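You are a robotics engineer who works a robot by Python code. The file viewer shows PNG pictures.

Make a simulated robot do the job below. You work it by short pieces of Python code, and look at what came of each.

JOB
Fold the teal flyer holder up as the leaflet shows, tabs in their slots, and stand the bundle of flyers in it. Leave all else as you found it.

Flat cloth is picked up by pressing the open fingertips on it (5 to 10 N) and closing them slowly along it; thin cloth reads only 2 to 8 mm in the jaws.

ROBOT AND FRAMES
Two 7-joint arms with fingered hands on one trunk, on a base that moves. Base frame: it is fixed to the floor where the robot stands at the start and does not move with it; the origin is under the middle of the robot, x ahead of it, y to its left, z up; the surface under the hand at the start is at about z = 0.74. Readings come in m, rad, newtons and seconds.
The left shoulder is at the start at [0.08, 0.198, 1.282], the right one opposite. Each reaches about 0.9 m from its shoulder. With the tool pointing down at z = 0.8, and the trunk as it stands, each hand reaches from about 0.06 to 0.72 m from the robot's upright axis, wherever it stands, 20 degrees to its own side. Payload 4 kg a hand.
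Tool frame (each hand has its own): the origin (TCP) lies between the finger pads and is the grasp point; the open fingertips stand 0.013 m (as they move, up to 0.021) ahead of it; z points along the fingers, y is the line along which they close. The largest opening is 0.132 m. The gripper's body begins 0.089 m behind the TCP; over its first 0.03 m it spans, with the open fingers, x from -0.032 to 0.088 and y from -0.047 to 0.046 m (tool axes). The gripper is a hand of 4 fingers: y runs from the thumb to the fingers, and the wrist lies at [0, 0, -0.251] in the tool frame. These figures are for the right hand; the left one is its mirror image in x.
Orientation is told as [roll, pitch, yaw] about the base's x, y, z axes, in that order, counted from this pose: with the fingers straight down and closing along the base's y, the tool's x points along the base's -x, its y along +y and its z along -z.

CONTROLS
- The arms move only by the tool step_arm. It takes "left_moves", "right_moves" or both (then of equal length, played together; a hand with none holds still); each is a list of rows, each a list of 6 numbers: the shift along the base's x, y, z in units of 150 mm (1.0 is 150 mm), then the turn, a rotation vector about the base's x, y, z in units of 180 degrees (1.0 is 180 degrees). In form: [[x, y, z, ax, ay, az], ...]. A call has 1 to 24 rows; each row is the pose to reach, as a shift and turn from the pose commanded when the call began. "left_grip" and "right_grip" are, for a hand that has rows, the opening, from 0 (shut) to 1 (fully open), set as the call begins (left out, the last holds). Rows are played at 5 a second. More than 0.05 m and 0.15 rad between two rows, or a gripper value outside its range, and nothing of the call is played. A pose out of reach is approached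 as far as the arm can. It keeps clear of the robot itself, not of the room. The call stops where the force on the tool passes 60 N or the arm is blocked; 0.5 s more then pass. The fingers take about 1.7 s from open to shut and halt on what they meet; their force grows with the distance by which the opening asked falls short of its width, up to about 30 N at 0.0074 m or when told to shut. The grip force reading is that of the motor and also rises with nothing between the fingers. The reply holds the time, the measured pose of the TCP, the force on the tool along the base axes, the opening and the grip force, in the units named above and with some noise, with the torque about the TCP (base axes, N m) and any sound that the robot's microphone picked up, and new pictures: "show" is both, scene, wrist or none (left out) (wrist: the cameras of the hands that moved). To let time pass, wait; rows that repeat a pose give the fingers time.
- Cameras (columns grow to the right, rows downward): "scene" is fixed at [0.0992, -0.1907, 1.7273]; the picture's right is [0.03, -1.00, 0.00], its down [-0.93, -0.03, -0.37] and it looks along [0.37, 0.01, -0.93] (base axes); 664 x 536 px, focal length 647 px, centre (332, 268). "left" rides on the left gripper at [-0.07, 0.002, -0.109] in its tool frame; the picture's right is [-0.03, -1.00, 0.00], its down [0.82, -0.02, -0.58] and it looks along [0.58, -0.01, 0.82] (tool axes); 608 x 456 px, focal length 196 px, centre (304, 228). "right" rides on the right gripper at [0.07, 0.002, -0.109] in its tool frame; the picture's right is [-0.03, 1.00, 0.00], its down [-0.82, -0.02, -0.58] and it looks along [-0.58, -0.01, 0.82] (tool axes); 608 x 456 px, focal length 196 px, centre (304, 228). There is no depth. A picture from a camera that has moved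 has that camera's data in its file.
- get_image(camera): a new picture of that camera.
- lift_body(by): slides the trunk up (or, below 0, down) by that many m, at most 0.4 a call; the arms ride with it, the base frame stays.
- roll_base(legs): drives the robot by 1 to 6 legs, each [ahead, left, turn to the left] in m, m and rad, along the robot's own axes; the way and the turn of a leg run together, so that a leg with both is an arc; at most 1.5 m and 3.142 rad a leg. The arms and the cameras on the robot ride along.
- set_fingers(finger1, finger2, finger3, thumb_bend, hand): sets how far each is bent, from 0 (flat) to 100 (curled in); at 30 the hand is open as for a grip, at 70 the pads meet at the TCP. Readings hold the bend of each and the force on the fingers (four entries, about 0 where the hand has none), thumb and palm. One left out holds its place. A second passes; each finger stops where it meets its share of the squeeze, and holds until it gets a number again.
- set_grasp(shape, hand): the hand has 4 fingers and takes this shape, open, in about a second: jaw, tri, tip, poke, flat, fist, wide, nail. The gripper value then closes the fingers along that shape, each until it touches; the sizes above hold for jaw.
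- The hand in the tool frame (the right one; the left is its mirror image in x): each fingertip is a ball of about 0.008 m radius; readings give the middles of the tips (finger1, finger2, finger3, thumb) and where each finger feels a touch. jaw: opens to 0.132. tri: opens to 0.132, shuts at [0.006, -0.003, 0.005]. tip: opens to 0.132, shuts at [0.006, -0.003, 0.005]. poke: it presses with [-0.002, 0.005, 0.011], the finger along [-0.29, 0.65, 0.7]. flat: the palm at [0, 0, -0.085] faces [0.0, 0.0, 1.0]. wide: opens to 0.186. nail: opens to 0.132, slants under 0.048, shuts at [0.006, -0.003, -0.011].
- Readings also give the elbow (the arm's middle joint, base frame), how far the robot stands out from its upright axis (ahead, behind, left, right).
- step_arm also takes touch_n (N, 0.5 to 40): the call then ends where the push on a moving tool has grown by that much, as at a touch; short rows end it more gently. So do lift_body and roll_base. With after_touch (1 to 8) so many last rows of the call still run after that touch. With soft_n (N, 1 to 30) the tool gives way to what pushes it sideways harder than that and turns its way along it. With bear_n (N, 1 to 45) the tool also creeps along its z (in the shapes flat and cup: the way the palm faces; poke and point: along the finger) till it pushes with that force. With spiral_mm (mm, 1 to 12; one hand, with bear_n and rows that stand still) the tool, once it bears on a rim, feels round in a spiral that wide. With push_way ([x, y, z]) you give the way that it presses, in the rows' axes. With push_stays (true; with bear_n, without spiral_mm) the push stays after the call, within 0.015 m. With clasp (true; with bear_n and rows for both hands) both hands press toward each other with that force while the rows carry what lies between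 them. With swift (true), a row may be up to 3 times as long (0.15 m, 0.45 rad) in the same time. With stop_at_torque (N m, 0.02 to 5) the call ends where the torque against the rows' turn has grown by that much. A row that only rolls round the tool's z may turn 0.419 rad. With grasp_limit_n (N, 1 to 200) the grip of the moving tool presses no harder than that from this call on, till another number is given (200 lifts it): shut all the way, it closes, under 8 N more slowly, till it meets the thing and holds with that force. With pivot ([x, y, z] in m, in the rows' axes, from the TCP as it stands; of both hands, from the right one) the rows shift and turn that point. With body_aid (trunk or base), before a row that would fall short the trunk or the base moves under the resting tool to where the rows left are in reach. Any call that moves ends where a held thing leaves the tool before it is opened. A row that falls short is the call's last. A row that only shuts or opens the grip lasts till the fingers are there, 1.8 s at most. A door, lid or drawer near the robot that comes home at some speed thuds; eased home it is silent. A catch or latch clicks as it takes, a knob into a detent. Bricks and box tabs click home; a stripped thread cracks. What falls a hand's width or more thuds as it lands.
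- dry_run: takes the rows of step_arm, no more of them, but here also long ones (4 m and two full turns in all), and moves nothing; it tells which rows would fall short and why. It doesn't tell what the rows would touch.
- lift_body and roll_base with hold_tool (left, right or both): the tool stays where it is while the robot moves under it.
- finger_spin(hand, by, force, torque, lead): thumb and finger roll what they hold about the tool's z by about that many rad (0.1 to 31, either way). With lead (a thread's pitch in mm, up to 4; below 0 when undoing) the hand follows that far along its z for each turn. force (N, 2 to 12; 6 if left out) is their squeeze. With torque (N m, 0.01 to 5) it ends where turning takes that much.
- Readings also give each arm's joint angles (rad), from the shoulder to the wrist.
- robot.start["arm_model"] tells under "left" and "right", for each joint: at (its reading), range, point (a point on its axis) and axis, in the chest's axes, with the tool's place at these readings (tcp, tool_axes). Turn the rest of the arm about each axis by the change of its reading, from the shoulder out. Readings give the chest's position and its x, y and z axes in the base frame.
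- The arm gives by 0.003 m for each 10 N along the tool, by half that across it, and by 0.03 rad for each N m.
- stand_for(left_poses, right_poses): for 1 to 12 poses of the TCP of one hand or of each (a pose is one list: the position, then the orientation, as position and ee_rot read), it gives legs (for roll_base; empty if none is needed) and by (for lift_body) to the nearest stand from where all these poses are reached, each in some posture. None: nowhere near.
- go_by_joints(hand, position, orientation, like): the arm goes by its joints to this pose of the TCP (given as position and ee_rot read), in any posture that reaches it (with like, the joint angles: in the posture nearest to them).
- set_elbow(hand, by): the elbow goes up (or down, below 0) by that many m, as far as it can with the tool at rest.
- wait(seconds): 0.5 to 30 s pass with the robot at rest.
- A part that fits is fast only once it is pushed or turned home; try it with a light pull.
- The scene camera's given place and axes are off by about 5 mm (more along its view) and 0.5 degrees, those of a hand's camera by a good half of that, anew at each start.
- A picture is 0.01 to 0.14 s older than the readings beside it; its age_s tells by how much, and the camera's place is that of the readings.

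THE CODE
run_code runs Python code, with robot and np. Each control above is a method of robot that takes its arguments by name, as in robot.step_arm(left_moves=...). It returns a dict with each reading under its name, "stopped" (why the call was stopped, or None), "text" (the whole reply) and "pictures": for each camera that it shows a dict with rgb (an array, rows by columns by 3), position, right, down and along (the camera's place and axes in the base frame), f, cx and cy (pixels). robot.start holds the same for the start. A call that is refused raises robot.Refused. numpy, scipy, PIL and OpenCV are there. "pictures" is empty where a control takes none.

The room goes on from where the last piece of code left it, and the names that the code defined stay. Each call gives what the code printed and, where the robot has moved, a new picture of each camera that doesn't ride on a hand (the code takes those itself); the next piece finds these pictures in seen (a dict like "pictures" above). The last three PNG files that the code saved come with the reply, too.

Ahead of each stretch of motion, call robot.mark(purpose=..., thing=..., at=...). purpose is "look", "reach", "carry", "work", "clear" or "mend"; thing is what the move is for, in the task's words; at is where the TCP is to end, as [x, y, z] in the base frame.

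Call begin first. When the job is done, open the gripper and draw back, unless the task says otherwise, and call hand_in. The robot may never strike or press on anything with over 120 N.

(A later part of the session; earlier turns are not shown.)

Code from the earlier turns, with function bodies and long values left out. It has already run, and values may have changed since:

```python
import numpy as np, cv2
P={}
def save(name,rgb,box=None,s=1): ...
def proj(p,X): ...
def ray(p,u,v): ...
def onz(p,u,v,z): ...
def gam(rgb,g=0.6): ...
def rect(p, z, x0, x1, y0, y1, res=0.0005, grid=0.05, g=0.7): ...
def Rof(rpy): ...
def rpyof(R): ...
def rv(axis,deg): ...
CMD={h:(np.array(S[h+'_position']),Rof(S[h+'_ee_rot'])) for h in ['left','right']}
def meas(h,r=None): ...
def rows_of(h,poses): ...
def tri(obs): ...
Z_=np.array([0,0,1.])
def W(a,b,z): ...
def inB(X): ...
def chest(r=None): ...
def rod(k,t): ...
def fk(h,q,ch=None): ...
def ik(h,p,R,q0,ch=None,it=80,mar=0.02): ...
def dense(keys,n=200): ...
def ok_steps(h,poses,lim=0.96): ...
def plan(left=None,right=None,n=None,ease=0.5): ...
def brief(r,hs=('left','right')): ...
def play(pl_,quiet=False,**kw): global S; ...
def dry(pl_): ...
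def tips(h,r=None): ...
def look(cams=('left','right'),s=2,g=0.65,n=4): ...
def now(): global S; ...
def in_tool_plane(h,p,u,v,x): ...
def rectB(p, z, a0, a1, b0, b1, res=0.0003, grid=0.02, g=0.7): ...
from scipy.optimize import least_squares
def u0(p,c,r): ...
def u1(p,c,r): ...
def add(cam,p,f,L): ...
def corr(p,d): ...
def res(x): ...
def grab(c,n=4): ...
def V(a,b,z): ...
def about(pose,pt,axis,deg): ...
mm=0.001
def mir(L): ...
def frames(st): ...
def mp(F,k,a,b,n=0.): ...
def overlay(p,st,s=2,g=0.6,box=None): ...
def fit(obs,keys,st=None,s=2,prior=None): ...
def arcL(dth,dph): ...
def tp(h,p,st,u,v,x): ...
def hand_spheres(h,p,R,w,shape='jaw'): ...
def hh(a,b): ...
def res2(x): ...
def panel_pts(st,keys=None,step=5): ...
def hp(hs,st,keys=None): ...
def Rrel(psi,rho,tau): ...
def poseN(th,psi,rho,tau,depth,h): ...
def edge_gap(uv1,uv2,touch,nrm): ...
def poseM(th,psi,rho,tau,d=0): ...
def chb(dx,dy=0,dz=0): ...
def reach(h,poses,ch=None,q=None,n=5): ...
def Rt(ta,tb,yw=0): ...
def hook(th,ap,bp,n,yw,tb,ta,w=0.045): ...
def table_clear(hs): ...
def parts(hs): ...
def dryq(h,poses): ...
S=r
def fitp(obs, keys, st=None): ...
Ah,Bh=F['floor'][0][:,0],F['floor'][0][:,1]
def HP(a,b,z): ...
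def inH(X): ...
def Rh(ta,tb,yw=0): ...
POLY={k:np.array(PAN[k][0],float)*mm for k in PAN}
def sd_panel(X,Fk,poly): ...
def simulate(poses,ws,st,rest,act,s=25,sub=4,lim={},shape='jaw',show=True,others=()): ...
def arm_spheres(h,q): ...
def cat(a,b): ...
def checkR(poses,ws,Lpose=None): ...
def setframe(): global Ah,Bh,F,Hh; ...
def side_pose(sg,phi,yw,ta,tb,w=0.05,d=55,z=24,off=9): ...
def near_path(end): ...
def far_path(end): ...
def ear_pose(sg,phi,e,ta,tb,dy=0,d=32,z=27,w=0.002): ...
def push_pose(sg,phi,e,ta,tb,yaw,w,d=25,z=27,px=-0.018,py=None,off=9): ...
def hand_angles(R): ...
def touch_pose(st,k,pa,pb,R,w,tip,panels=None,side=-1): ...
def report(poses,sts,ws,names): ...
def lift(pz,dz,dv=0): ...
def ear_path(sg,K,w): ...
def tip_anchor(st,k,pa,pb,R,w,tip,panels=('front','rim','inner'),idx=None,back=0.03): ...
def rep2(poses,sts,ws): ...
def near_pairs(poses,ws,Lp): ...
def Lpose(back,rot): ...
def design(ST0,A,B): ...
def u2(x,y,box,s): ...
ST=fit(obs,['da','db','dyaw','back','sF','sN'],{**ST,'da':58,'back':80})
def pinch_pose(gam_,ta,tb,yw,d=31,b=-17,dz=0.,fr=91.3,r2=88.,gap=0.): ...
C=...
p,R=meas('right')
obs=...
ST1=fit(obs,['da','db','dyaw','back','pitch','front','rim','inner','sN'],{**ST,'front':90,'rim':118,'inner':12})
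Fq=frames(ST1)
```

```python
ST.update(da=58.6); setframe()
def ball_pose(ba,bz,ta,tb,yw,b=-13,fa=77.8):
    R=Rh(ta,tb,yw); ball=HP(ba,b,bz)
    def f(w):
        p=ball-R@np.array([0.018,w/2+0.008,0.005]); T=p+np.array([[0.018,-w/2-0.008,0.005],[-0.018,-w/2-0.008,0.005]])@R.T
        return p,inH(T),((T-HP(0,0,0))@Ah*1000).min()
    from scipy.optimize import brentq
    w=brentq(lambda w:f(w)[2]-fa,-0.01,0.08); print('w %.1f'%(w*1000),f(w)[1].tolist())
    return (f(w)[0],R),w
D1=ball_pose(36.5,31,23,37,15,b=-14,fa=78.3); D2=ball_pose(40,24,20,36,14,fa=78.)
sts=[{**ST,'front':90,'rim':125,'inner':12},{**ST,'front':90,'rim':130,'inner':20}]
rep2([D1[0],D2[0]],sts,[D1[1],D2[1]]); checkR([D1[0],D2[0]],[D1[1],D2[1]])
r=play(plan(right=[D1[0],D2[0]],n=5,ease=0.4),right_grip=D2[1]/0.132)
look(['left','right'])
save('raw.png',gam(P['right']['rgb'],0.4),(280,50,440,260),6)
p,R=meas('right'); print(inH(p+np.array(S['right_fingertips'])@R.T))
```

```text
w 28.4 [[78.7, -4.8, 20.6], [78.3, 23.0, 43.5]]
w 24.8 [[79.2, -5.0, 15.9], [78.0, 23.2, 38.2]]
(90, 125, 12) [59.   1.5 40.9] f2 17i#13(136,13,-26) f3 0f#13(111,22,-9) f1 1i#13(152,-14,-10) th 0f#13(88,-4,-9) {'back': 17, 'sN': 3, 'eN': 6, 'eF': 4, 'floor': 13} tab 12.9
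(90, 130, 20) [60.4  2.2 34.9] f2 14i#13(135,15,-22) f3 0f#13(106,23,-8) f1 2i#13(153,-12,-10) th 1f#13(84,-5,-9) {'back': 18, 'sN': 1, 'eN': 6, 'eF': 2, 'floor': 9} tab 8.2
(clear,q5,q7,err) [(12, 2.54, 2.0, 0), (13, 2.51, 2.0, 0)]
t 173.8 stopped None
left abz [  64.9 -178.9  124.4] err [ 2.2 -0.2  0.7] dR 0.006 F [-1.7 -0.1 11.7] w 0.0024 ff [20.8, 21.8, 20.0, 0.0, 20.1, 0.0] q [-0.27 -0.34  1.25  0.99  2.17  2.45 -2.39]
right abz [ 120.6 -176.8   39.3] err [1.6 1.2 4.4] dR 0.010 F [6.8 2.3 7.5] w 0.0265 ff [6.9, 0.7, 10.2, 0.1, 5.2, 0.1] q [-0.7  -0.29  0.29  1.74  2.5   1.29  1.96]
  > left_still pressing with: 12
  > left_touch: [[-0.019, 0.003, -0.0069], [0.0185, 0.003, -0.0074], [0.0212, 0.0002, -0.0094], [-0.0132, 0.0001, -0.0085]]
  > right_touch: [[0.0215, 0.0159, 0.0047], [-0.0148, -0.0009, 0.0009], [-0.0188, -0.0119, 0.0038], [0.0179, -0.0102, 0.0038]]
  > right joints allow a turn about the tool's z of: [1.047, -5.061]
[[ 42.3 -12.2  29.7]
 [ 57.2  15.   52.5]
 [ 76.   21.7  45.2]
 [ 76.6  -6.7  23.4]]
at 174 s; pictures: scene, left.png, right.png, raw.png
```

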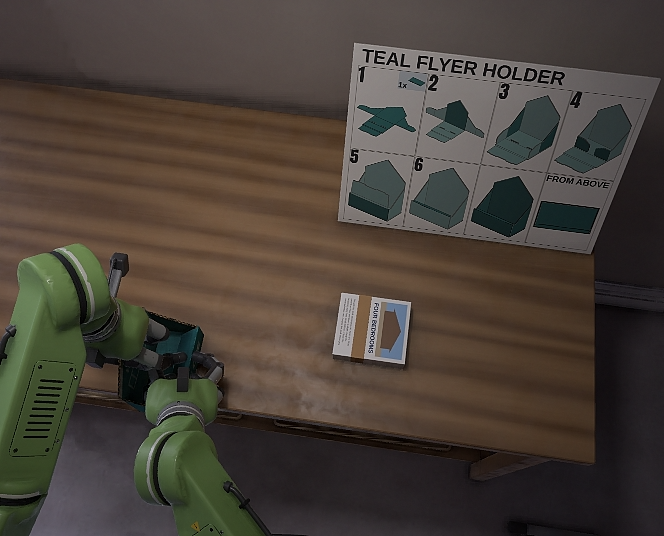

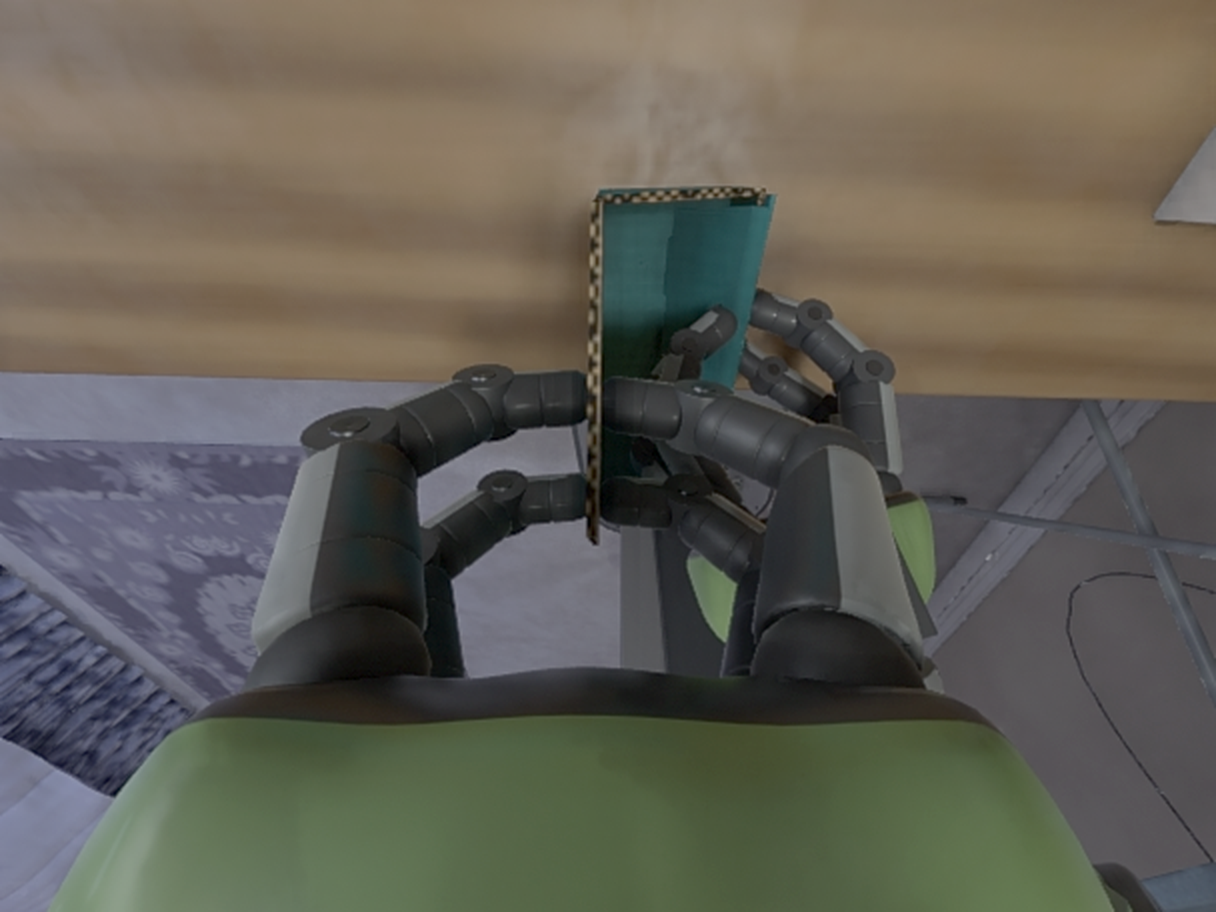

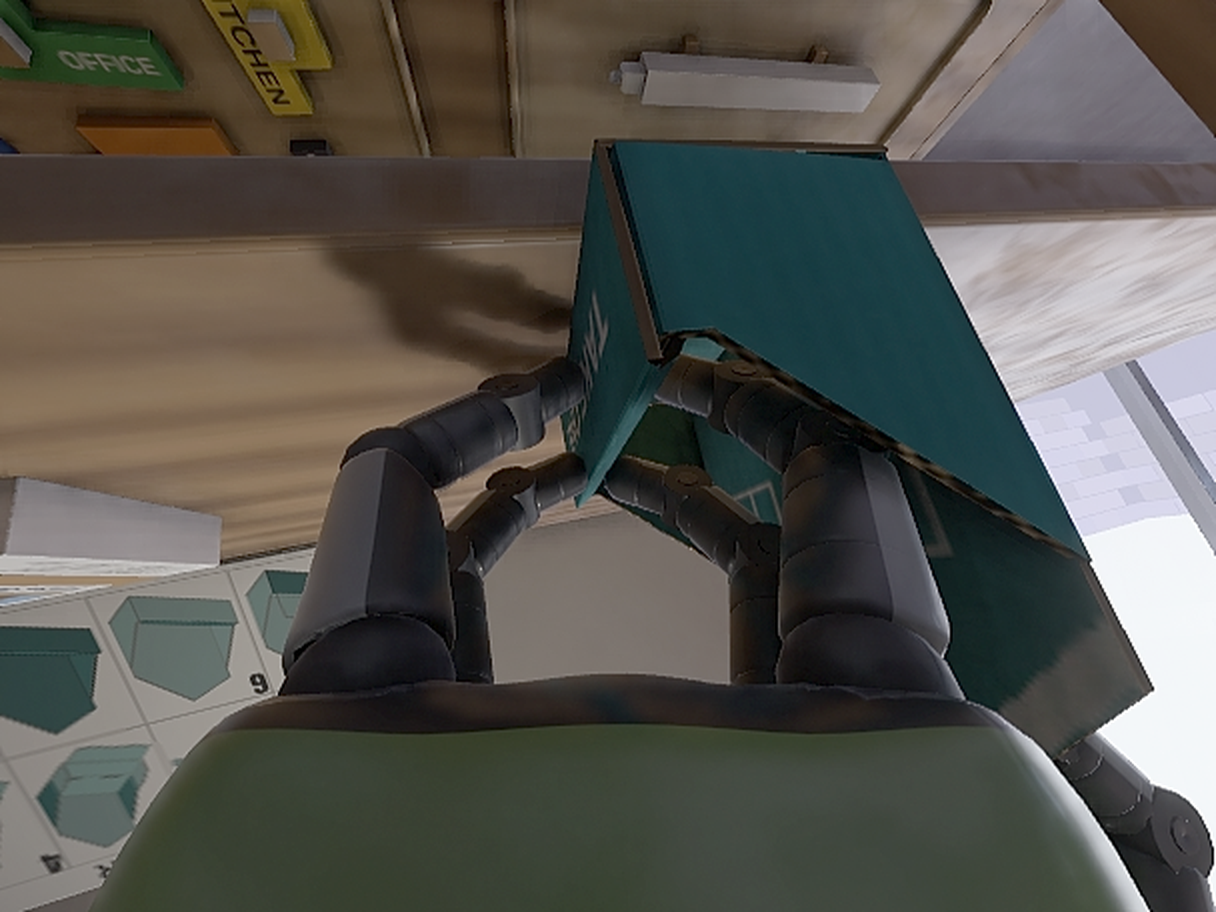

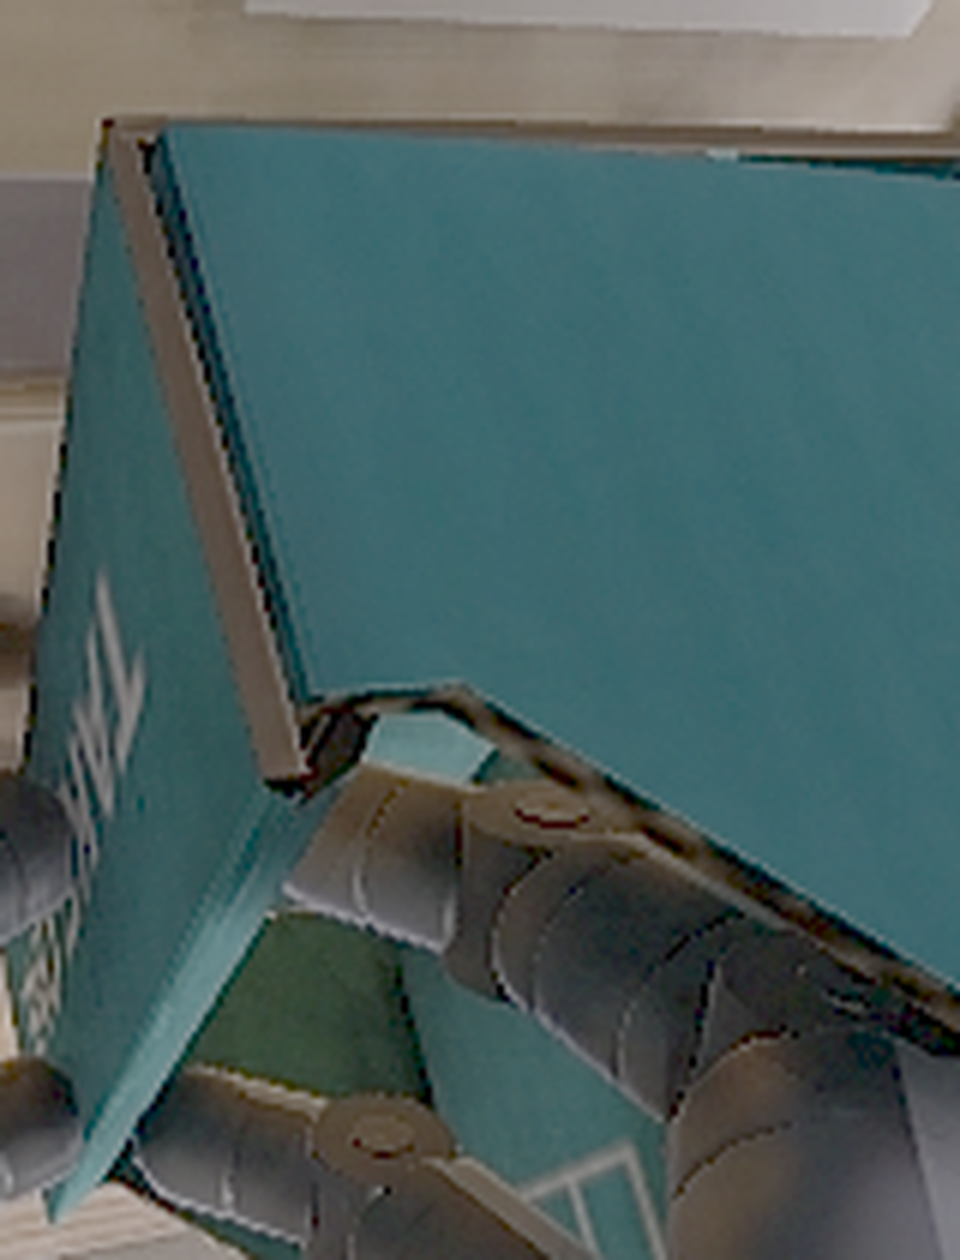

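```python
obs=[('left','front',117.3,65.7,774,195),('left','inner',170,58.3,675,204),('left','inner',173,48,667,238),('left','back',-114,64.2,597,200),
('right','front',69.2,-65.7,598,143),('right','front',117.3,-65.7,654,358),('right','front',117.3,65.7,578,505),('right','floor',0,-65.7,884,150),('right','back',-114,-64.2,1152,690),('right','sN',-46.5,-122,711,332),('right','sN',-95,-64.2,1087,558)]
ST1=fit(obs,['da','db','dyaw','back','pitch','front','rim','inner','sN'],{**ST,'front':90,'rim':130,'inner':10})
save('ovr.png',overlay(P['right'],ST1,s=6,box=(280,50,440,260),g=0.45)); save('ovl.png',overlay(P['left'],ST1,s=6,box=(290,80,410,220),g=0.45))
save('raw.png',gam(P['left']['rgb'],0.5),(290,80,410,220),7)
Fq=frames(ST1); print('crease2',inH(mp(Fq,'rim',117.3,0)),'crease3',inH(mp(Fq,'inner',123.8,0)),'ear top',inH(mp(Fq,'eN',-46,-130)),inH(mp(Fq,'eN',-45.5,-156)),'flap end',inH(mp(Fq,'inner',170,0)),inH(mp(Fq,'inner',173,0)))
print(S['text'])
```

```text
{'da': 58.0, 'db': -178.8, 'dyaw': -1.4, 'back': 92.2, 'pitch': -0.9, 'front': 87.7, 'rim': 133.6, 'inner': 9.0, 'sN': 88.9} res [ 0.3  0.8 -0.4  3.1  0.3 -2.1 -2.   2.4  0.4 -0.5  0.2 -0.1 -0.   0.7 -0.7 -3.  -1.7 -8.6 -0.2 -0.2 -0.4 -2.6]
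crease2 [69.7 -0.1 50.1] crease3 [64.9 -0.1 45.7] ear top [ 66.1 -65.4  45.4] [ 66.1 -39.4  44.9] flap end [36.  -0.1  9.7] [34.1 -0.1  7.3]
time: 173.8
left_position: [0.3175, 0.0972, 0.8644]
left_ee_rot: [0.028, -0.007, -0.128]
left_contact_force: [0.1, 1.7, 11.7]
left_still pressing with: 12
left_torque: [0.07, 0.02, 0.2]
left_gripper_width: 0.0024
left_finger_force: 26.4
left_shape: nail
left_bend: [75.0, 75.0, 76.0, 87.0]
left_finger forces: [20.8, 21.8, 20.0, 0.0, 20.1, 0.0]
left_fingertips: [[-0.0177, 0.0095, -0.0122], [0.0178, 0.0089, -0.0125], [0.0183, -0.0059, -0.0138], [-0.0171, -0.0063, -0.013]]
left_touch: [[-0.019, 0.003, -0.0069], [0.0185, 0.003, -0.0074], [0.0212, 0.0002, -0.0094], [-0.0132, 0.0001, -0.0085]]
left_joint angles: [-0.267, -0.337, 1.255, 0.991, 2.166, 2.45, -2.388]
left_elbow: [0.0263, 0.1704, 1.0487]
right_position: [0.3141, 0.0416, 0.7793]
right_ee_rot: [0.259, -0.668, -0.096]
right_contact_force: [1.6, -7.0, 7.5]
right_torque: [0.04, -0.07, -0.22]
right_gripper_width: 0.0265
right_finger_force: 10.2
right_shape: jaw
right_bend: [64.0, 73.0, 66.0, 63.0]
right_finger forces: [6.9, 0.7, 10.2, 0.1, 5.2, 0.1]
right_fingertips: [[0.0178, 0.0199, 0.0034], [-0.0173, 0.005, -0.0019], [-0.0177, -0.0158, 0.0025], [0.0181, -0.0154, 0.0021]]
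right_touch: [[0.0215, 0.0159, 0.0047], [-0.0148, -0.0009, 0.0009], [-0.0188, -0.0119, 0.0038], [0.0179, -0.0102, 0.0038]]
right_joint angles: [-0.696, -0.286, 0.293, 1.742, 2.501, 1.29, 1.958]
right_elbow: [-0.0779, -0.2041, 0.95]
right joints allow a turn about the tool's z of: [1.047, -5.061]
trunk travel left (down, up): [-0.689, 0.151]
robot x, y, heading: [-0.1488, 0.0034, 0.0]
stands out: [0.562, 0.275, 0.28, 0.307]
chest position: [-0.149, -0.0001, 1.2798]
chest axes: [[1.0, 0.0011, 0.0002], [-0.0011, 1.0, 0.0009], [-0.0002, -0.0009, 1.0]]
at 174 s; pictures: ovr.png, ovl.png, raw.png
```

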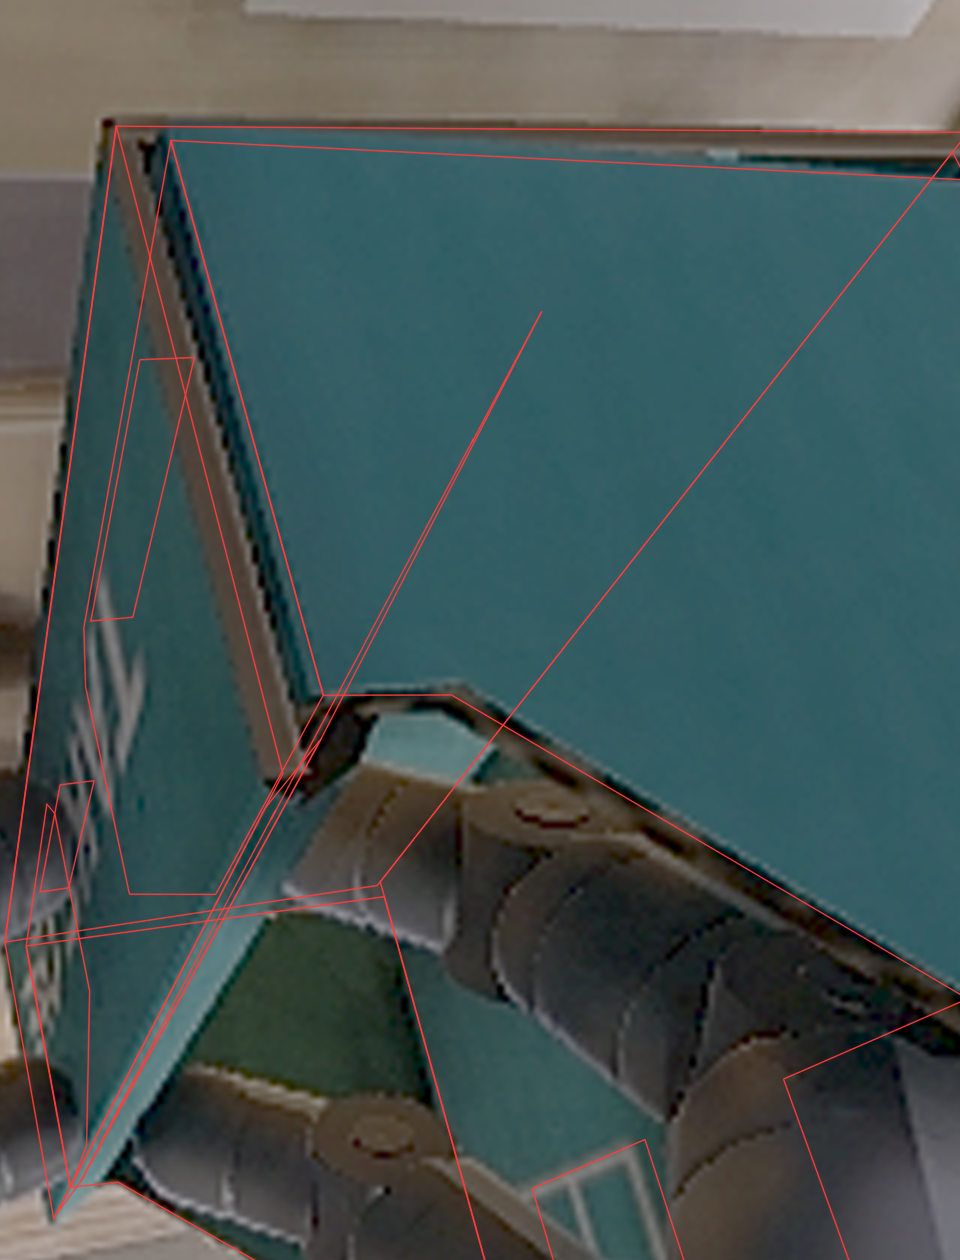

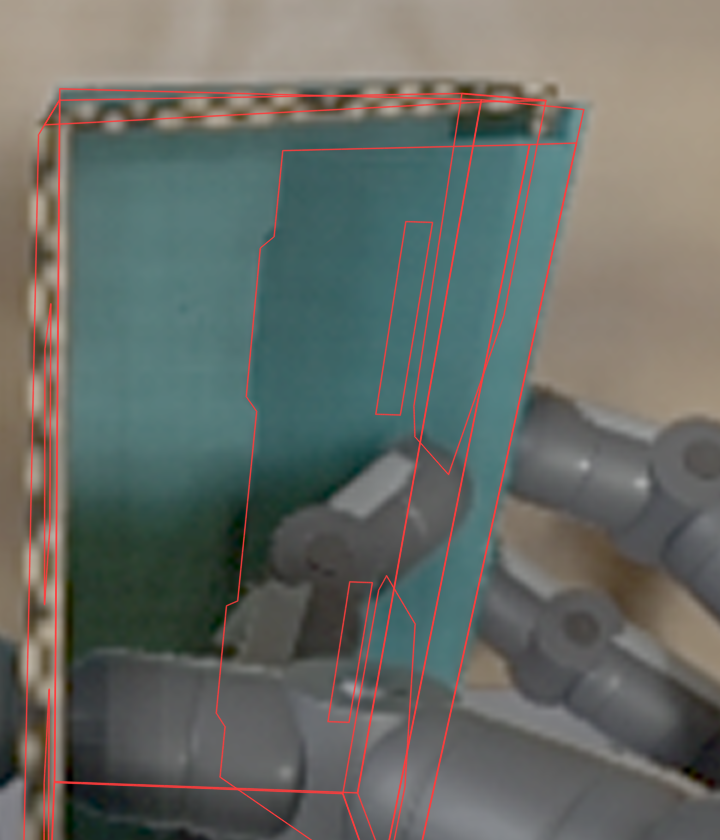

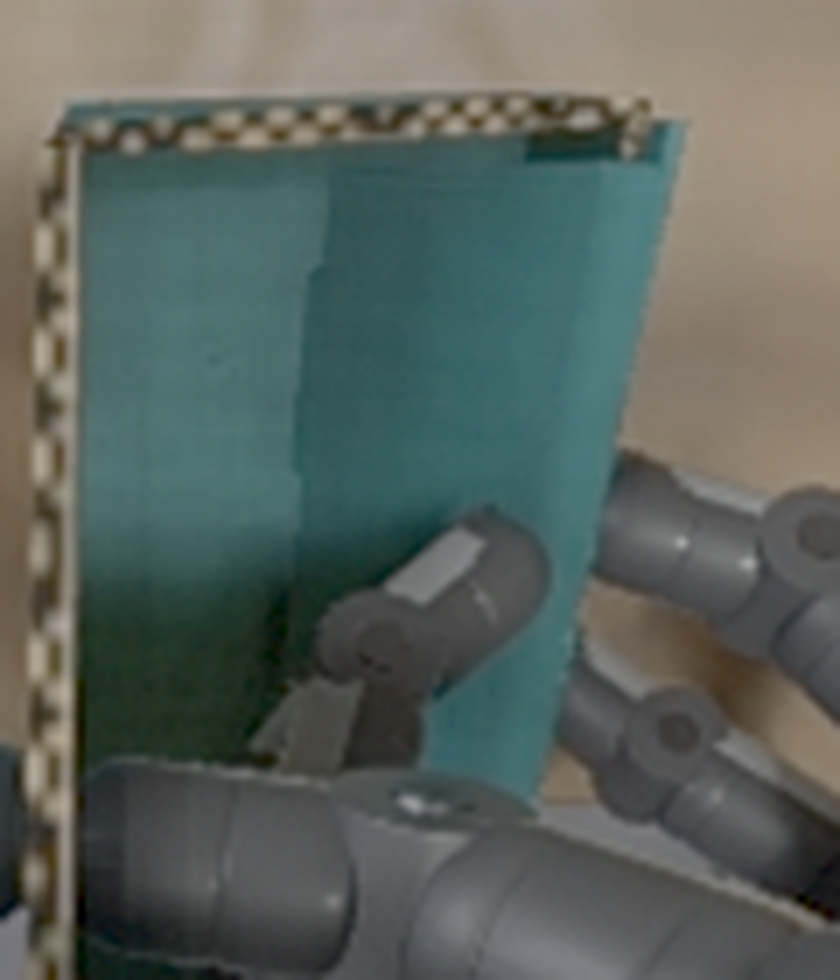

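```python
r=robot.set_fingers(finger1=73,finger2=62,hand='right'); S=r; print(r['text'][r['text'].find('right_position'):])
look(['left','right'])
p,R=meas('right'); print(inH(p+np.array(S['right_fingertips'])@R.T))
save('raw.png',np.hstack([cv2.resize(gam(P['left']['rgb'],0.5)[80:220,290:410],(720,840),interpolation=cv2.INTER_CUBIC),cv2.resize(gam(P['right']['rgb'],0.4)[50:260,280:440],(640,840),interpolation=cv2.INTER_CUBIC)]))
```

```text
right_position: [0.314, 0.042, 0.7781]
right_ee_rot: [0.263, -0.664, -0.096]
right_contact_force: [-0.1, -6.0, 8.0]
right_mean force: [0.45, -6.07, 8.47]
right_torque: [0.09, -0.02, -0.1]
right_gripper_width: 0.0208
right_finger_force: 7.7
right_shape: fingers
right_bend: [63.0, 64.0, 66.0, 62.0]
right_finger forces: [5.6, 0.0, 6.9, 0.1, 2.6, 0.1]
right_fingertips: [[0.0178, 0.0194, 0.0061], [-0.018, 0.0209, 0.0006], [-0.0174, -0.0172, 0.0034], [0.0192, -0.017, 0.0017]]
right_touch: [[0.021, 0.0141, 0.0069], -, [-0.0187, -0.012, 0.0037], [0.0169, -0.0103, 0.005]]
right_joint angles: [-0.696, -0.288, 0.295, 1.744, 2.505, 1.29, 1.957]
right_elbow: [-0.0779, -0.2041, 0.95]
trunk travel left (down, up): [-0.689, 0.151]
robot x, y, heading: [-0.1488, 0.0034, 0.0]
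stands out: [0.562, 0.275, 0.28, 0.307]
chest position: [-0.1491, -0.0, 1.2798]
chest axes: [[1.0, 0.0013, 0.0003], [-0.0013, 1.0, 0.0009], [-0.0003, -0.0009, 1.0]]
[[ 41.6 -10.8  26.5]
 [ 40.9  13.9  53. ]
 [ 76.7  22.2  42.7]
 [ 77.8  -7.6  21.5]]
at 175 s; pictures: scene, left.png, right.png, raw.png
```

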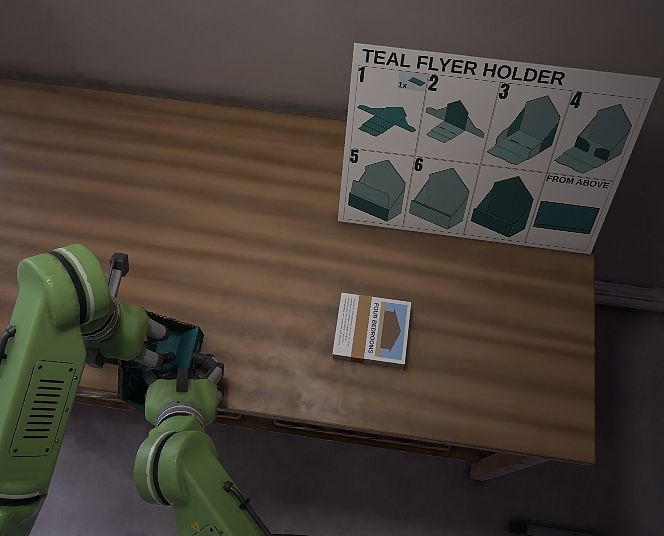

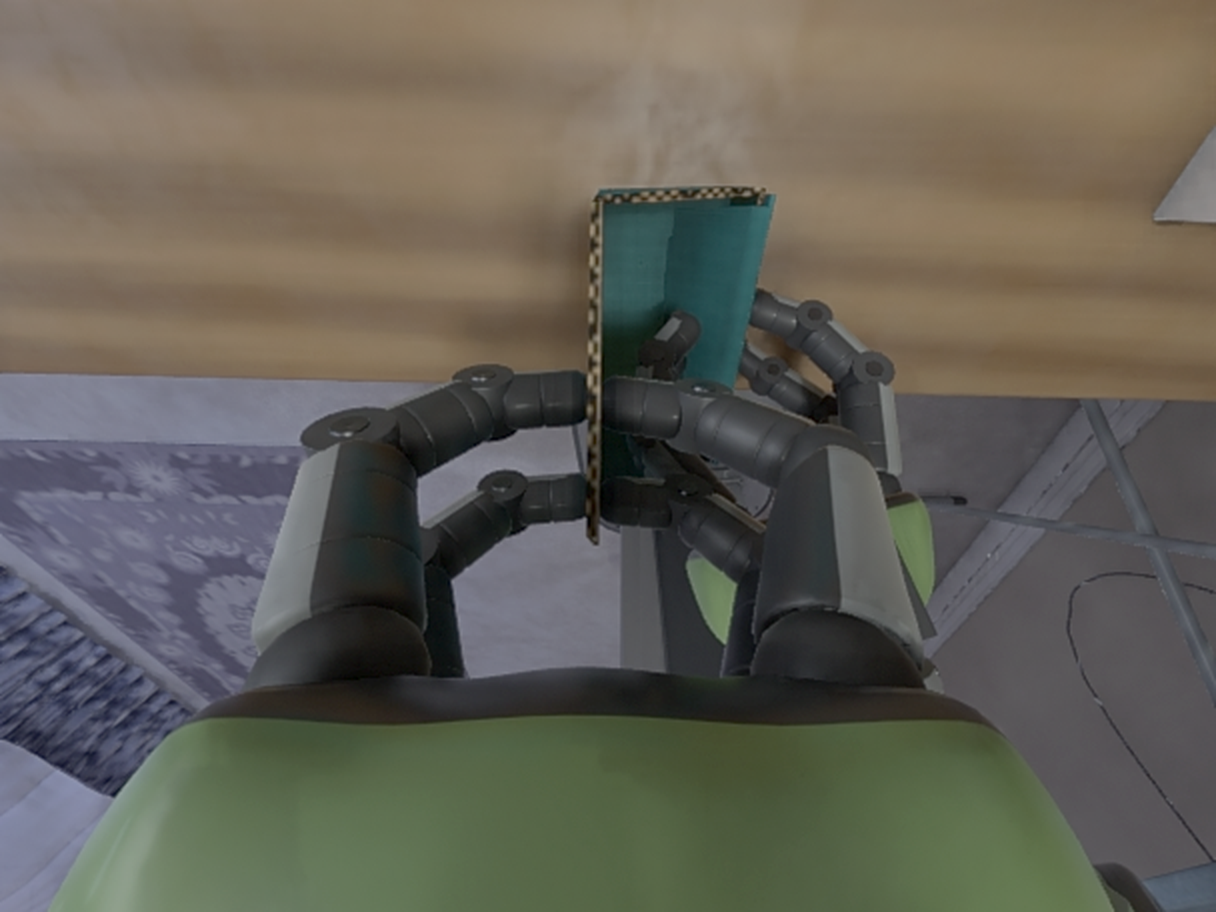

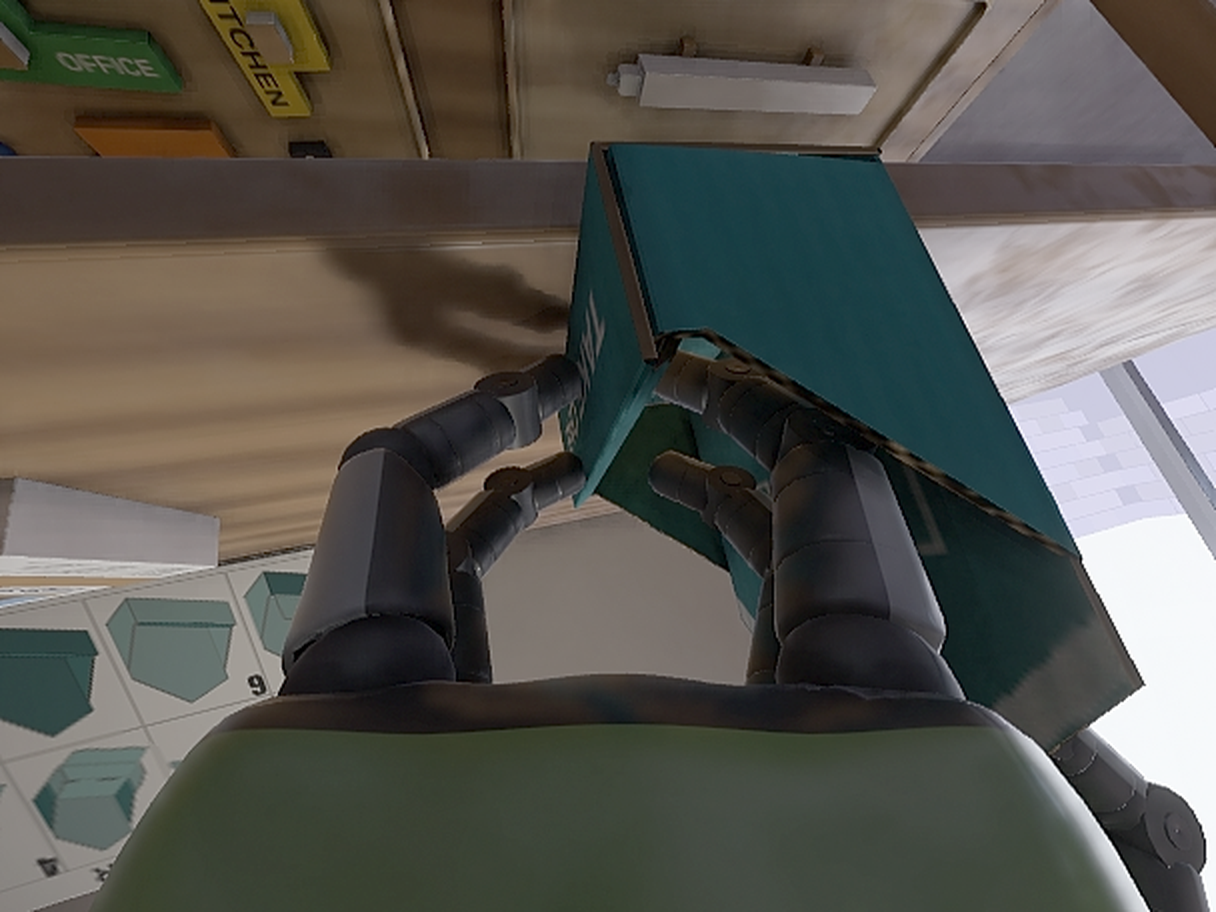

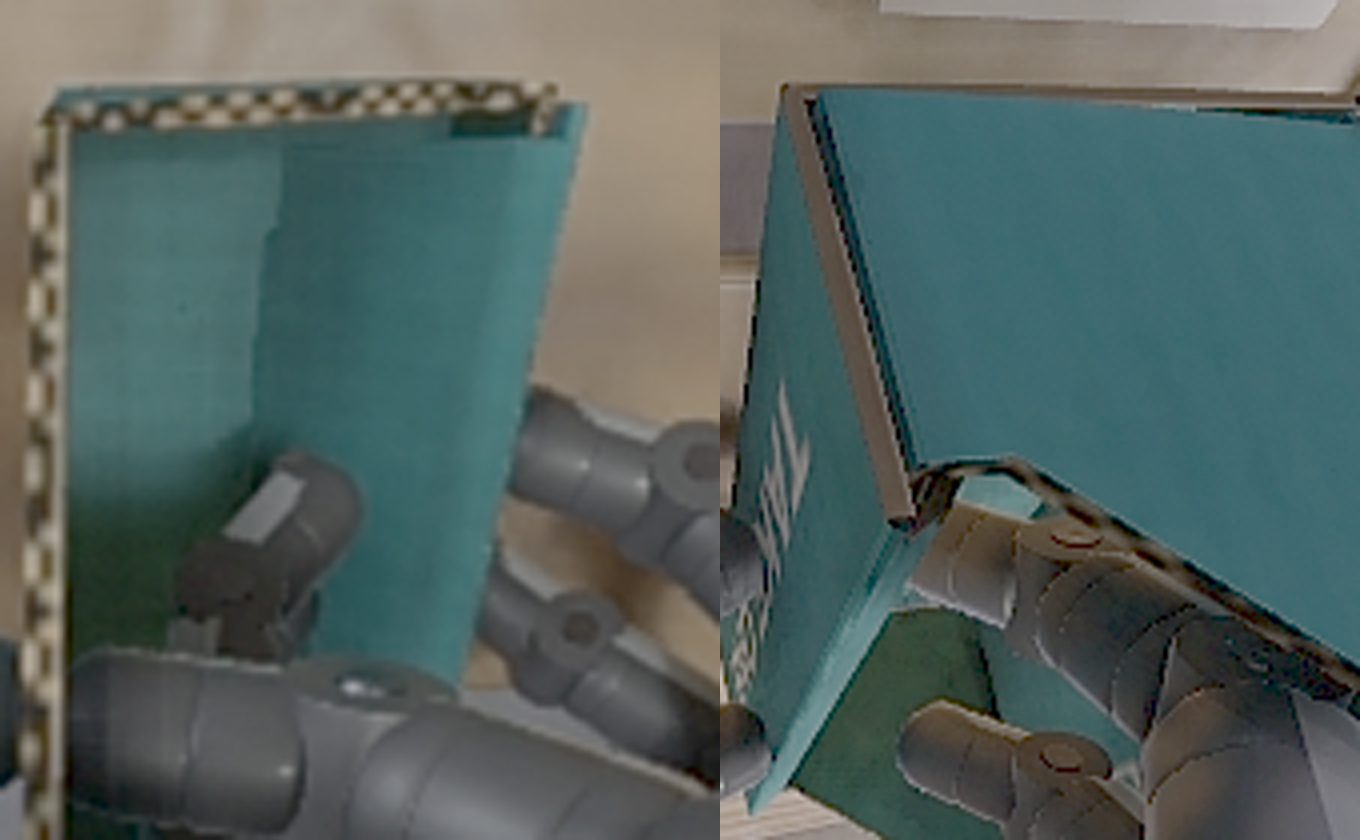

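```python
TT=np.array([[0.0178,0.0194,0.0055],[-0.018,0.0209,0.001],[-0.0177,-0.0160,0.0035],[0.0188,-0.0162,0.003]])
def spheres_f(p,R,TT):
    X=[];rad=None
    parts=[hand_spheres('right',p,R,max(0.0,2*(abs(TT[i][1])-0.008))) for i in (1,2,0,3)]
    X=parts[0][0].copy(); rad=parts[0][1]
    for k in range(4): X[14*k:14*k+14]=parts[k][0][14*k:14*k+14]
    return X,rad
ql,_=ik('left',*meas('left'),S['left_joint angles']); Ls=cat(hand_spheres('left',*meas('left'),0.002,'nail'),arm_spheres('left',ql))
Fq=frames({**ST,'back':91,'sN':89})
def info(p,R,TT=TT):
    X,rad=spheres_f(p,R,TT); T=inH(p+TT@R.T)
    return T,hh((X,rad),Ls),(sd_panel(X,Fq['sN'],POLY['sN'])-rad).min(),(sd_panel(X,Fq['back'],POLY['back'])-rad).min()
print('now',info(*meas('right')),hand_angles(meas('right')[1]))
for ta in (6,10,14,18):
    for tb in (40,46,52):
        def f(x):
            R=Rh(ta,tb,x[0]); p=HP(70.3,x[1],57.5)-R@TT[2]; T=(p+TT@R.T-HP(0,0,0))@Ah*1000
            return [T[3]-78.5,(p+R@TT[0]-HP(0,0,0))@Bh*1000+4]
        so=least_squares(f,[25,25]); R=Rh(ta,tb,so.x[0]); p=HP(70.3,so.x[1],57.5)-R@TT[2]; T,cl,cs,cb=info(p,R)
        print(ta,tb,'yaw %.0f'%so.x[0],'f1',T[0],'f2',T[1],'th',T[3],'L %d side %d back %d'%(cl*1000,cs*1000,cb*1000))
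```

```text
now (array([[ 41.8, -11.1,  26.9],
       [ 40.8,  14.1,  52.7],
       [ 75.5,  22.3,  43.1],
       [ 76.7,  -6.7,  20.9]]), np.float64(0.010237965087952163), np.float64(0.004345752986973992), np.float64(0.0198023027679662)) [20.  36.  13.4]
6 40 yaw 17 f1 [43.5 -4.  30.3] f2 [34.5 19.1 56.6] th [78.5  1.4 34.4] L 3 side 0 back 3
6 46 yaw 17 f1 [43.5 -4.  26.9] f2 [34.5 16.2 55.4] th [78.5  0.8 31.8] L 12 side -6 back 3
6 52 yaw 17 f1 [43.5 -4.  23.9] f2 [34.5 13.2 54.3] th [78.5 -0.  29.4] L 24 side -11 back 3
10 40 yaw 19 f1 [43.5 -4.  31.2] f2 [34.9 18.6 58. ] th [78.5  2.6 34. ] L 4 side 2 back 6
10 46 yaw 20 f1 [43.5 -4.  27.6] f2 [34.8 15.8 56.6] th [78.5  2.  31.4] L 17 side -6 back 6
10 52 yaw 21 f1 [43.5 -4.  24.4] f2 [34.7 12.8 55.2] th [78.5  1.2 29.1] L 28 side -12 back 5
14 40 yaw 22 f1 [43.7 -4.  32. ] f2 [35.3 18.1 59.3] th [78.5  3.8 33.5] L 6 side 4 back 9
14 46 yaw 23 f1 [43.6 -4.  28.3] f2 [35.2 15.3 57.6] th [78.5  3.2 30.9] L 18 side -4 back 9
14 52 yaw 24 f1 [43.6 -4.  24.9] f2 [35.  12.2 56. ] th [78.5  2.3 28.7] L 29 side -12 back 7
18 40 yaw 25 f1 [44.  -4.  32.7] f2 [35.9 17.6 60.5] th [78.5  5.1 32.9] L 8 side 5 back 13
18 46 yaw 26 f1 [43.8 -4.  28.8] f2 [35.6 14.7 58.6] th [78.5  4.4 30.4] L 20 side -2 back 11
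18 52 yaw 27 f1 [43.7 -4.  25.3] f2 [35.4 11.7 56.7] th [78.5  3.5 28.3] L 30 side -12 back 10
at 175 s; pictures: none, as the robot has not moved
```

```python
def top_pose(a,z,ta,tb,yw,b1):
    R=Rh(ta,tb,yw); p=HP(a,0,z)-R@TT[2]; p=p+Bh*(b1*mm-(p+R@TT[0]-HP(0,0,0))@Bh); return (p,R)
KT=[top_pose(77.5,44,20,37,14,-10.5),top_pose(78.3,52,19,39,17,-8.5),top_pose(75.5,58,18,41.5,21,-6.5),top_pose(70.3,59,17,43,25,-5),top_pose(70.0,53.5,17,43,25,-5)]
for k in KT: T,cl,cs,cb=info(*k); print(T.tolist(),round(cl*1000),round(cs*1000),round(cb*1000))
print(inH(CMD['right'][0]),inH(meas('right')[0]))
robot.mark(purpose='mend',thing='inner flap of the teal flyer holder',at=list(map(float,KT[-1][0])))
r=play({'right':KT[:4]+[((KT[3][0]+KT[4][0])/2,KT[4][1]),KT[4]]},grasp_limit_n=200)
print(r['right_shape'],r['right_bend'])
look(['left','right'])
p,R=meas('right'); print(inH(p+np.array(S['right_fingertips'])@R.T))
def zoom2(): save('raw.png',np.hstack([cv2.resize(gam(P['left']['rgb'],0.5)[80:220,290:410],(720,840),interpolation=cv2.INTER_CUBIC),cv2.resize(gam(P['right']['rgb'],0.4)[40:250,270:430],(640,840),interpolation=cv2.INTER_CUBIC)]))
zoom2()
```

```text
[[43.9, -10.5, 27.0], [42.7, 14.2, 53.3], [77.5, 22.6, 44.0], [78.8, -5.9, 21.3]] 12 5 22
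[[46.5, -8.5, 31.8], [43.3, 14.9, 59.1], [78.3, 24.7, 52.0], [81.6, -2.7, 28.1]] 10 6 21
[[46.3, -6.5, 34.0], [40.6, 15.1, 62.3], [75.5, 26.5, 58.0], [81.3, 0.7, 32.8]] 11 5 17
[[44.1, -5.0, 31.9], [35.7, 15.2, 60.6], [70.3, 28.1, 59.0], [78.8, 3.6, 33.3]] 14 1 12
[[43.8, -5.0, 26.4], [35.4, 15.2, 55.1], [70.0, 28.1, 53.5], [78.5, 3.6, 27.8]] 17 -2 12
[60.4  2.2 34.9] [61.5  3.3 38.1]
t 176.3 stopped None
left abz [  64.9 -178.9  124.4] err [ 2.2 -0.2  0.7] dR 0.007 F [-0.7  1.4 11.2] w 0.0024 ff [20.9, 20.8, 20.2, 0.0, 20.3, 0.0] q [-0.27 -0.34  1.25  0.99  2.17  2.45 -2.39]
right abz [ 116.2 -172.2   48.1] err [-2.1 -1.1  5. ] dR 0.014 F [ 1.  -1.5  8.8] w 0.0197 ff [9.9, 0.0, 0.1, 0.1, 4.4, 0.0] q [-0.78 -0.28  0.3   1.72  2.33  1.29  1.87]
  > left_still pressing with: 12
  > left_touch: [[-0.021, 0.0031, -0.0068], [0.0179, 0.0027, -0.0068], [0.0207, 0.0002, -0.0089], [-0.0133, 0.0006, -0.0076]]
  > right_touch: [[0.0225, 0.0154, 0.009], -, -, [0.0175, -0.0104, 0.0038]]
  > right joints allow a turn about the tool's z of: [1.047, -5.061]
fingers [63.0, 64.0, 70.0, 63.0]
[[41.6 -6.  31.1]
 [33.4 14.  60.3]
 [63.1 23.5 59.2]
 [76.3  1.9 31.7]]
at 176 s; pictures: scene, left.png, right.png, raw.png
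```

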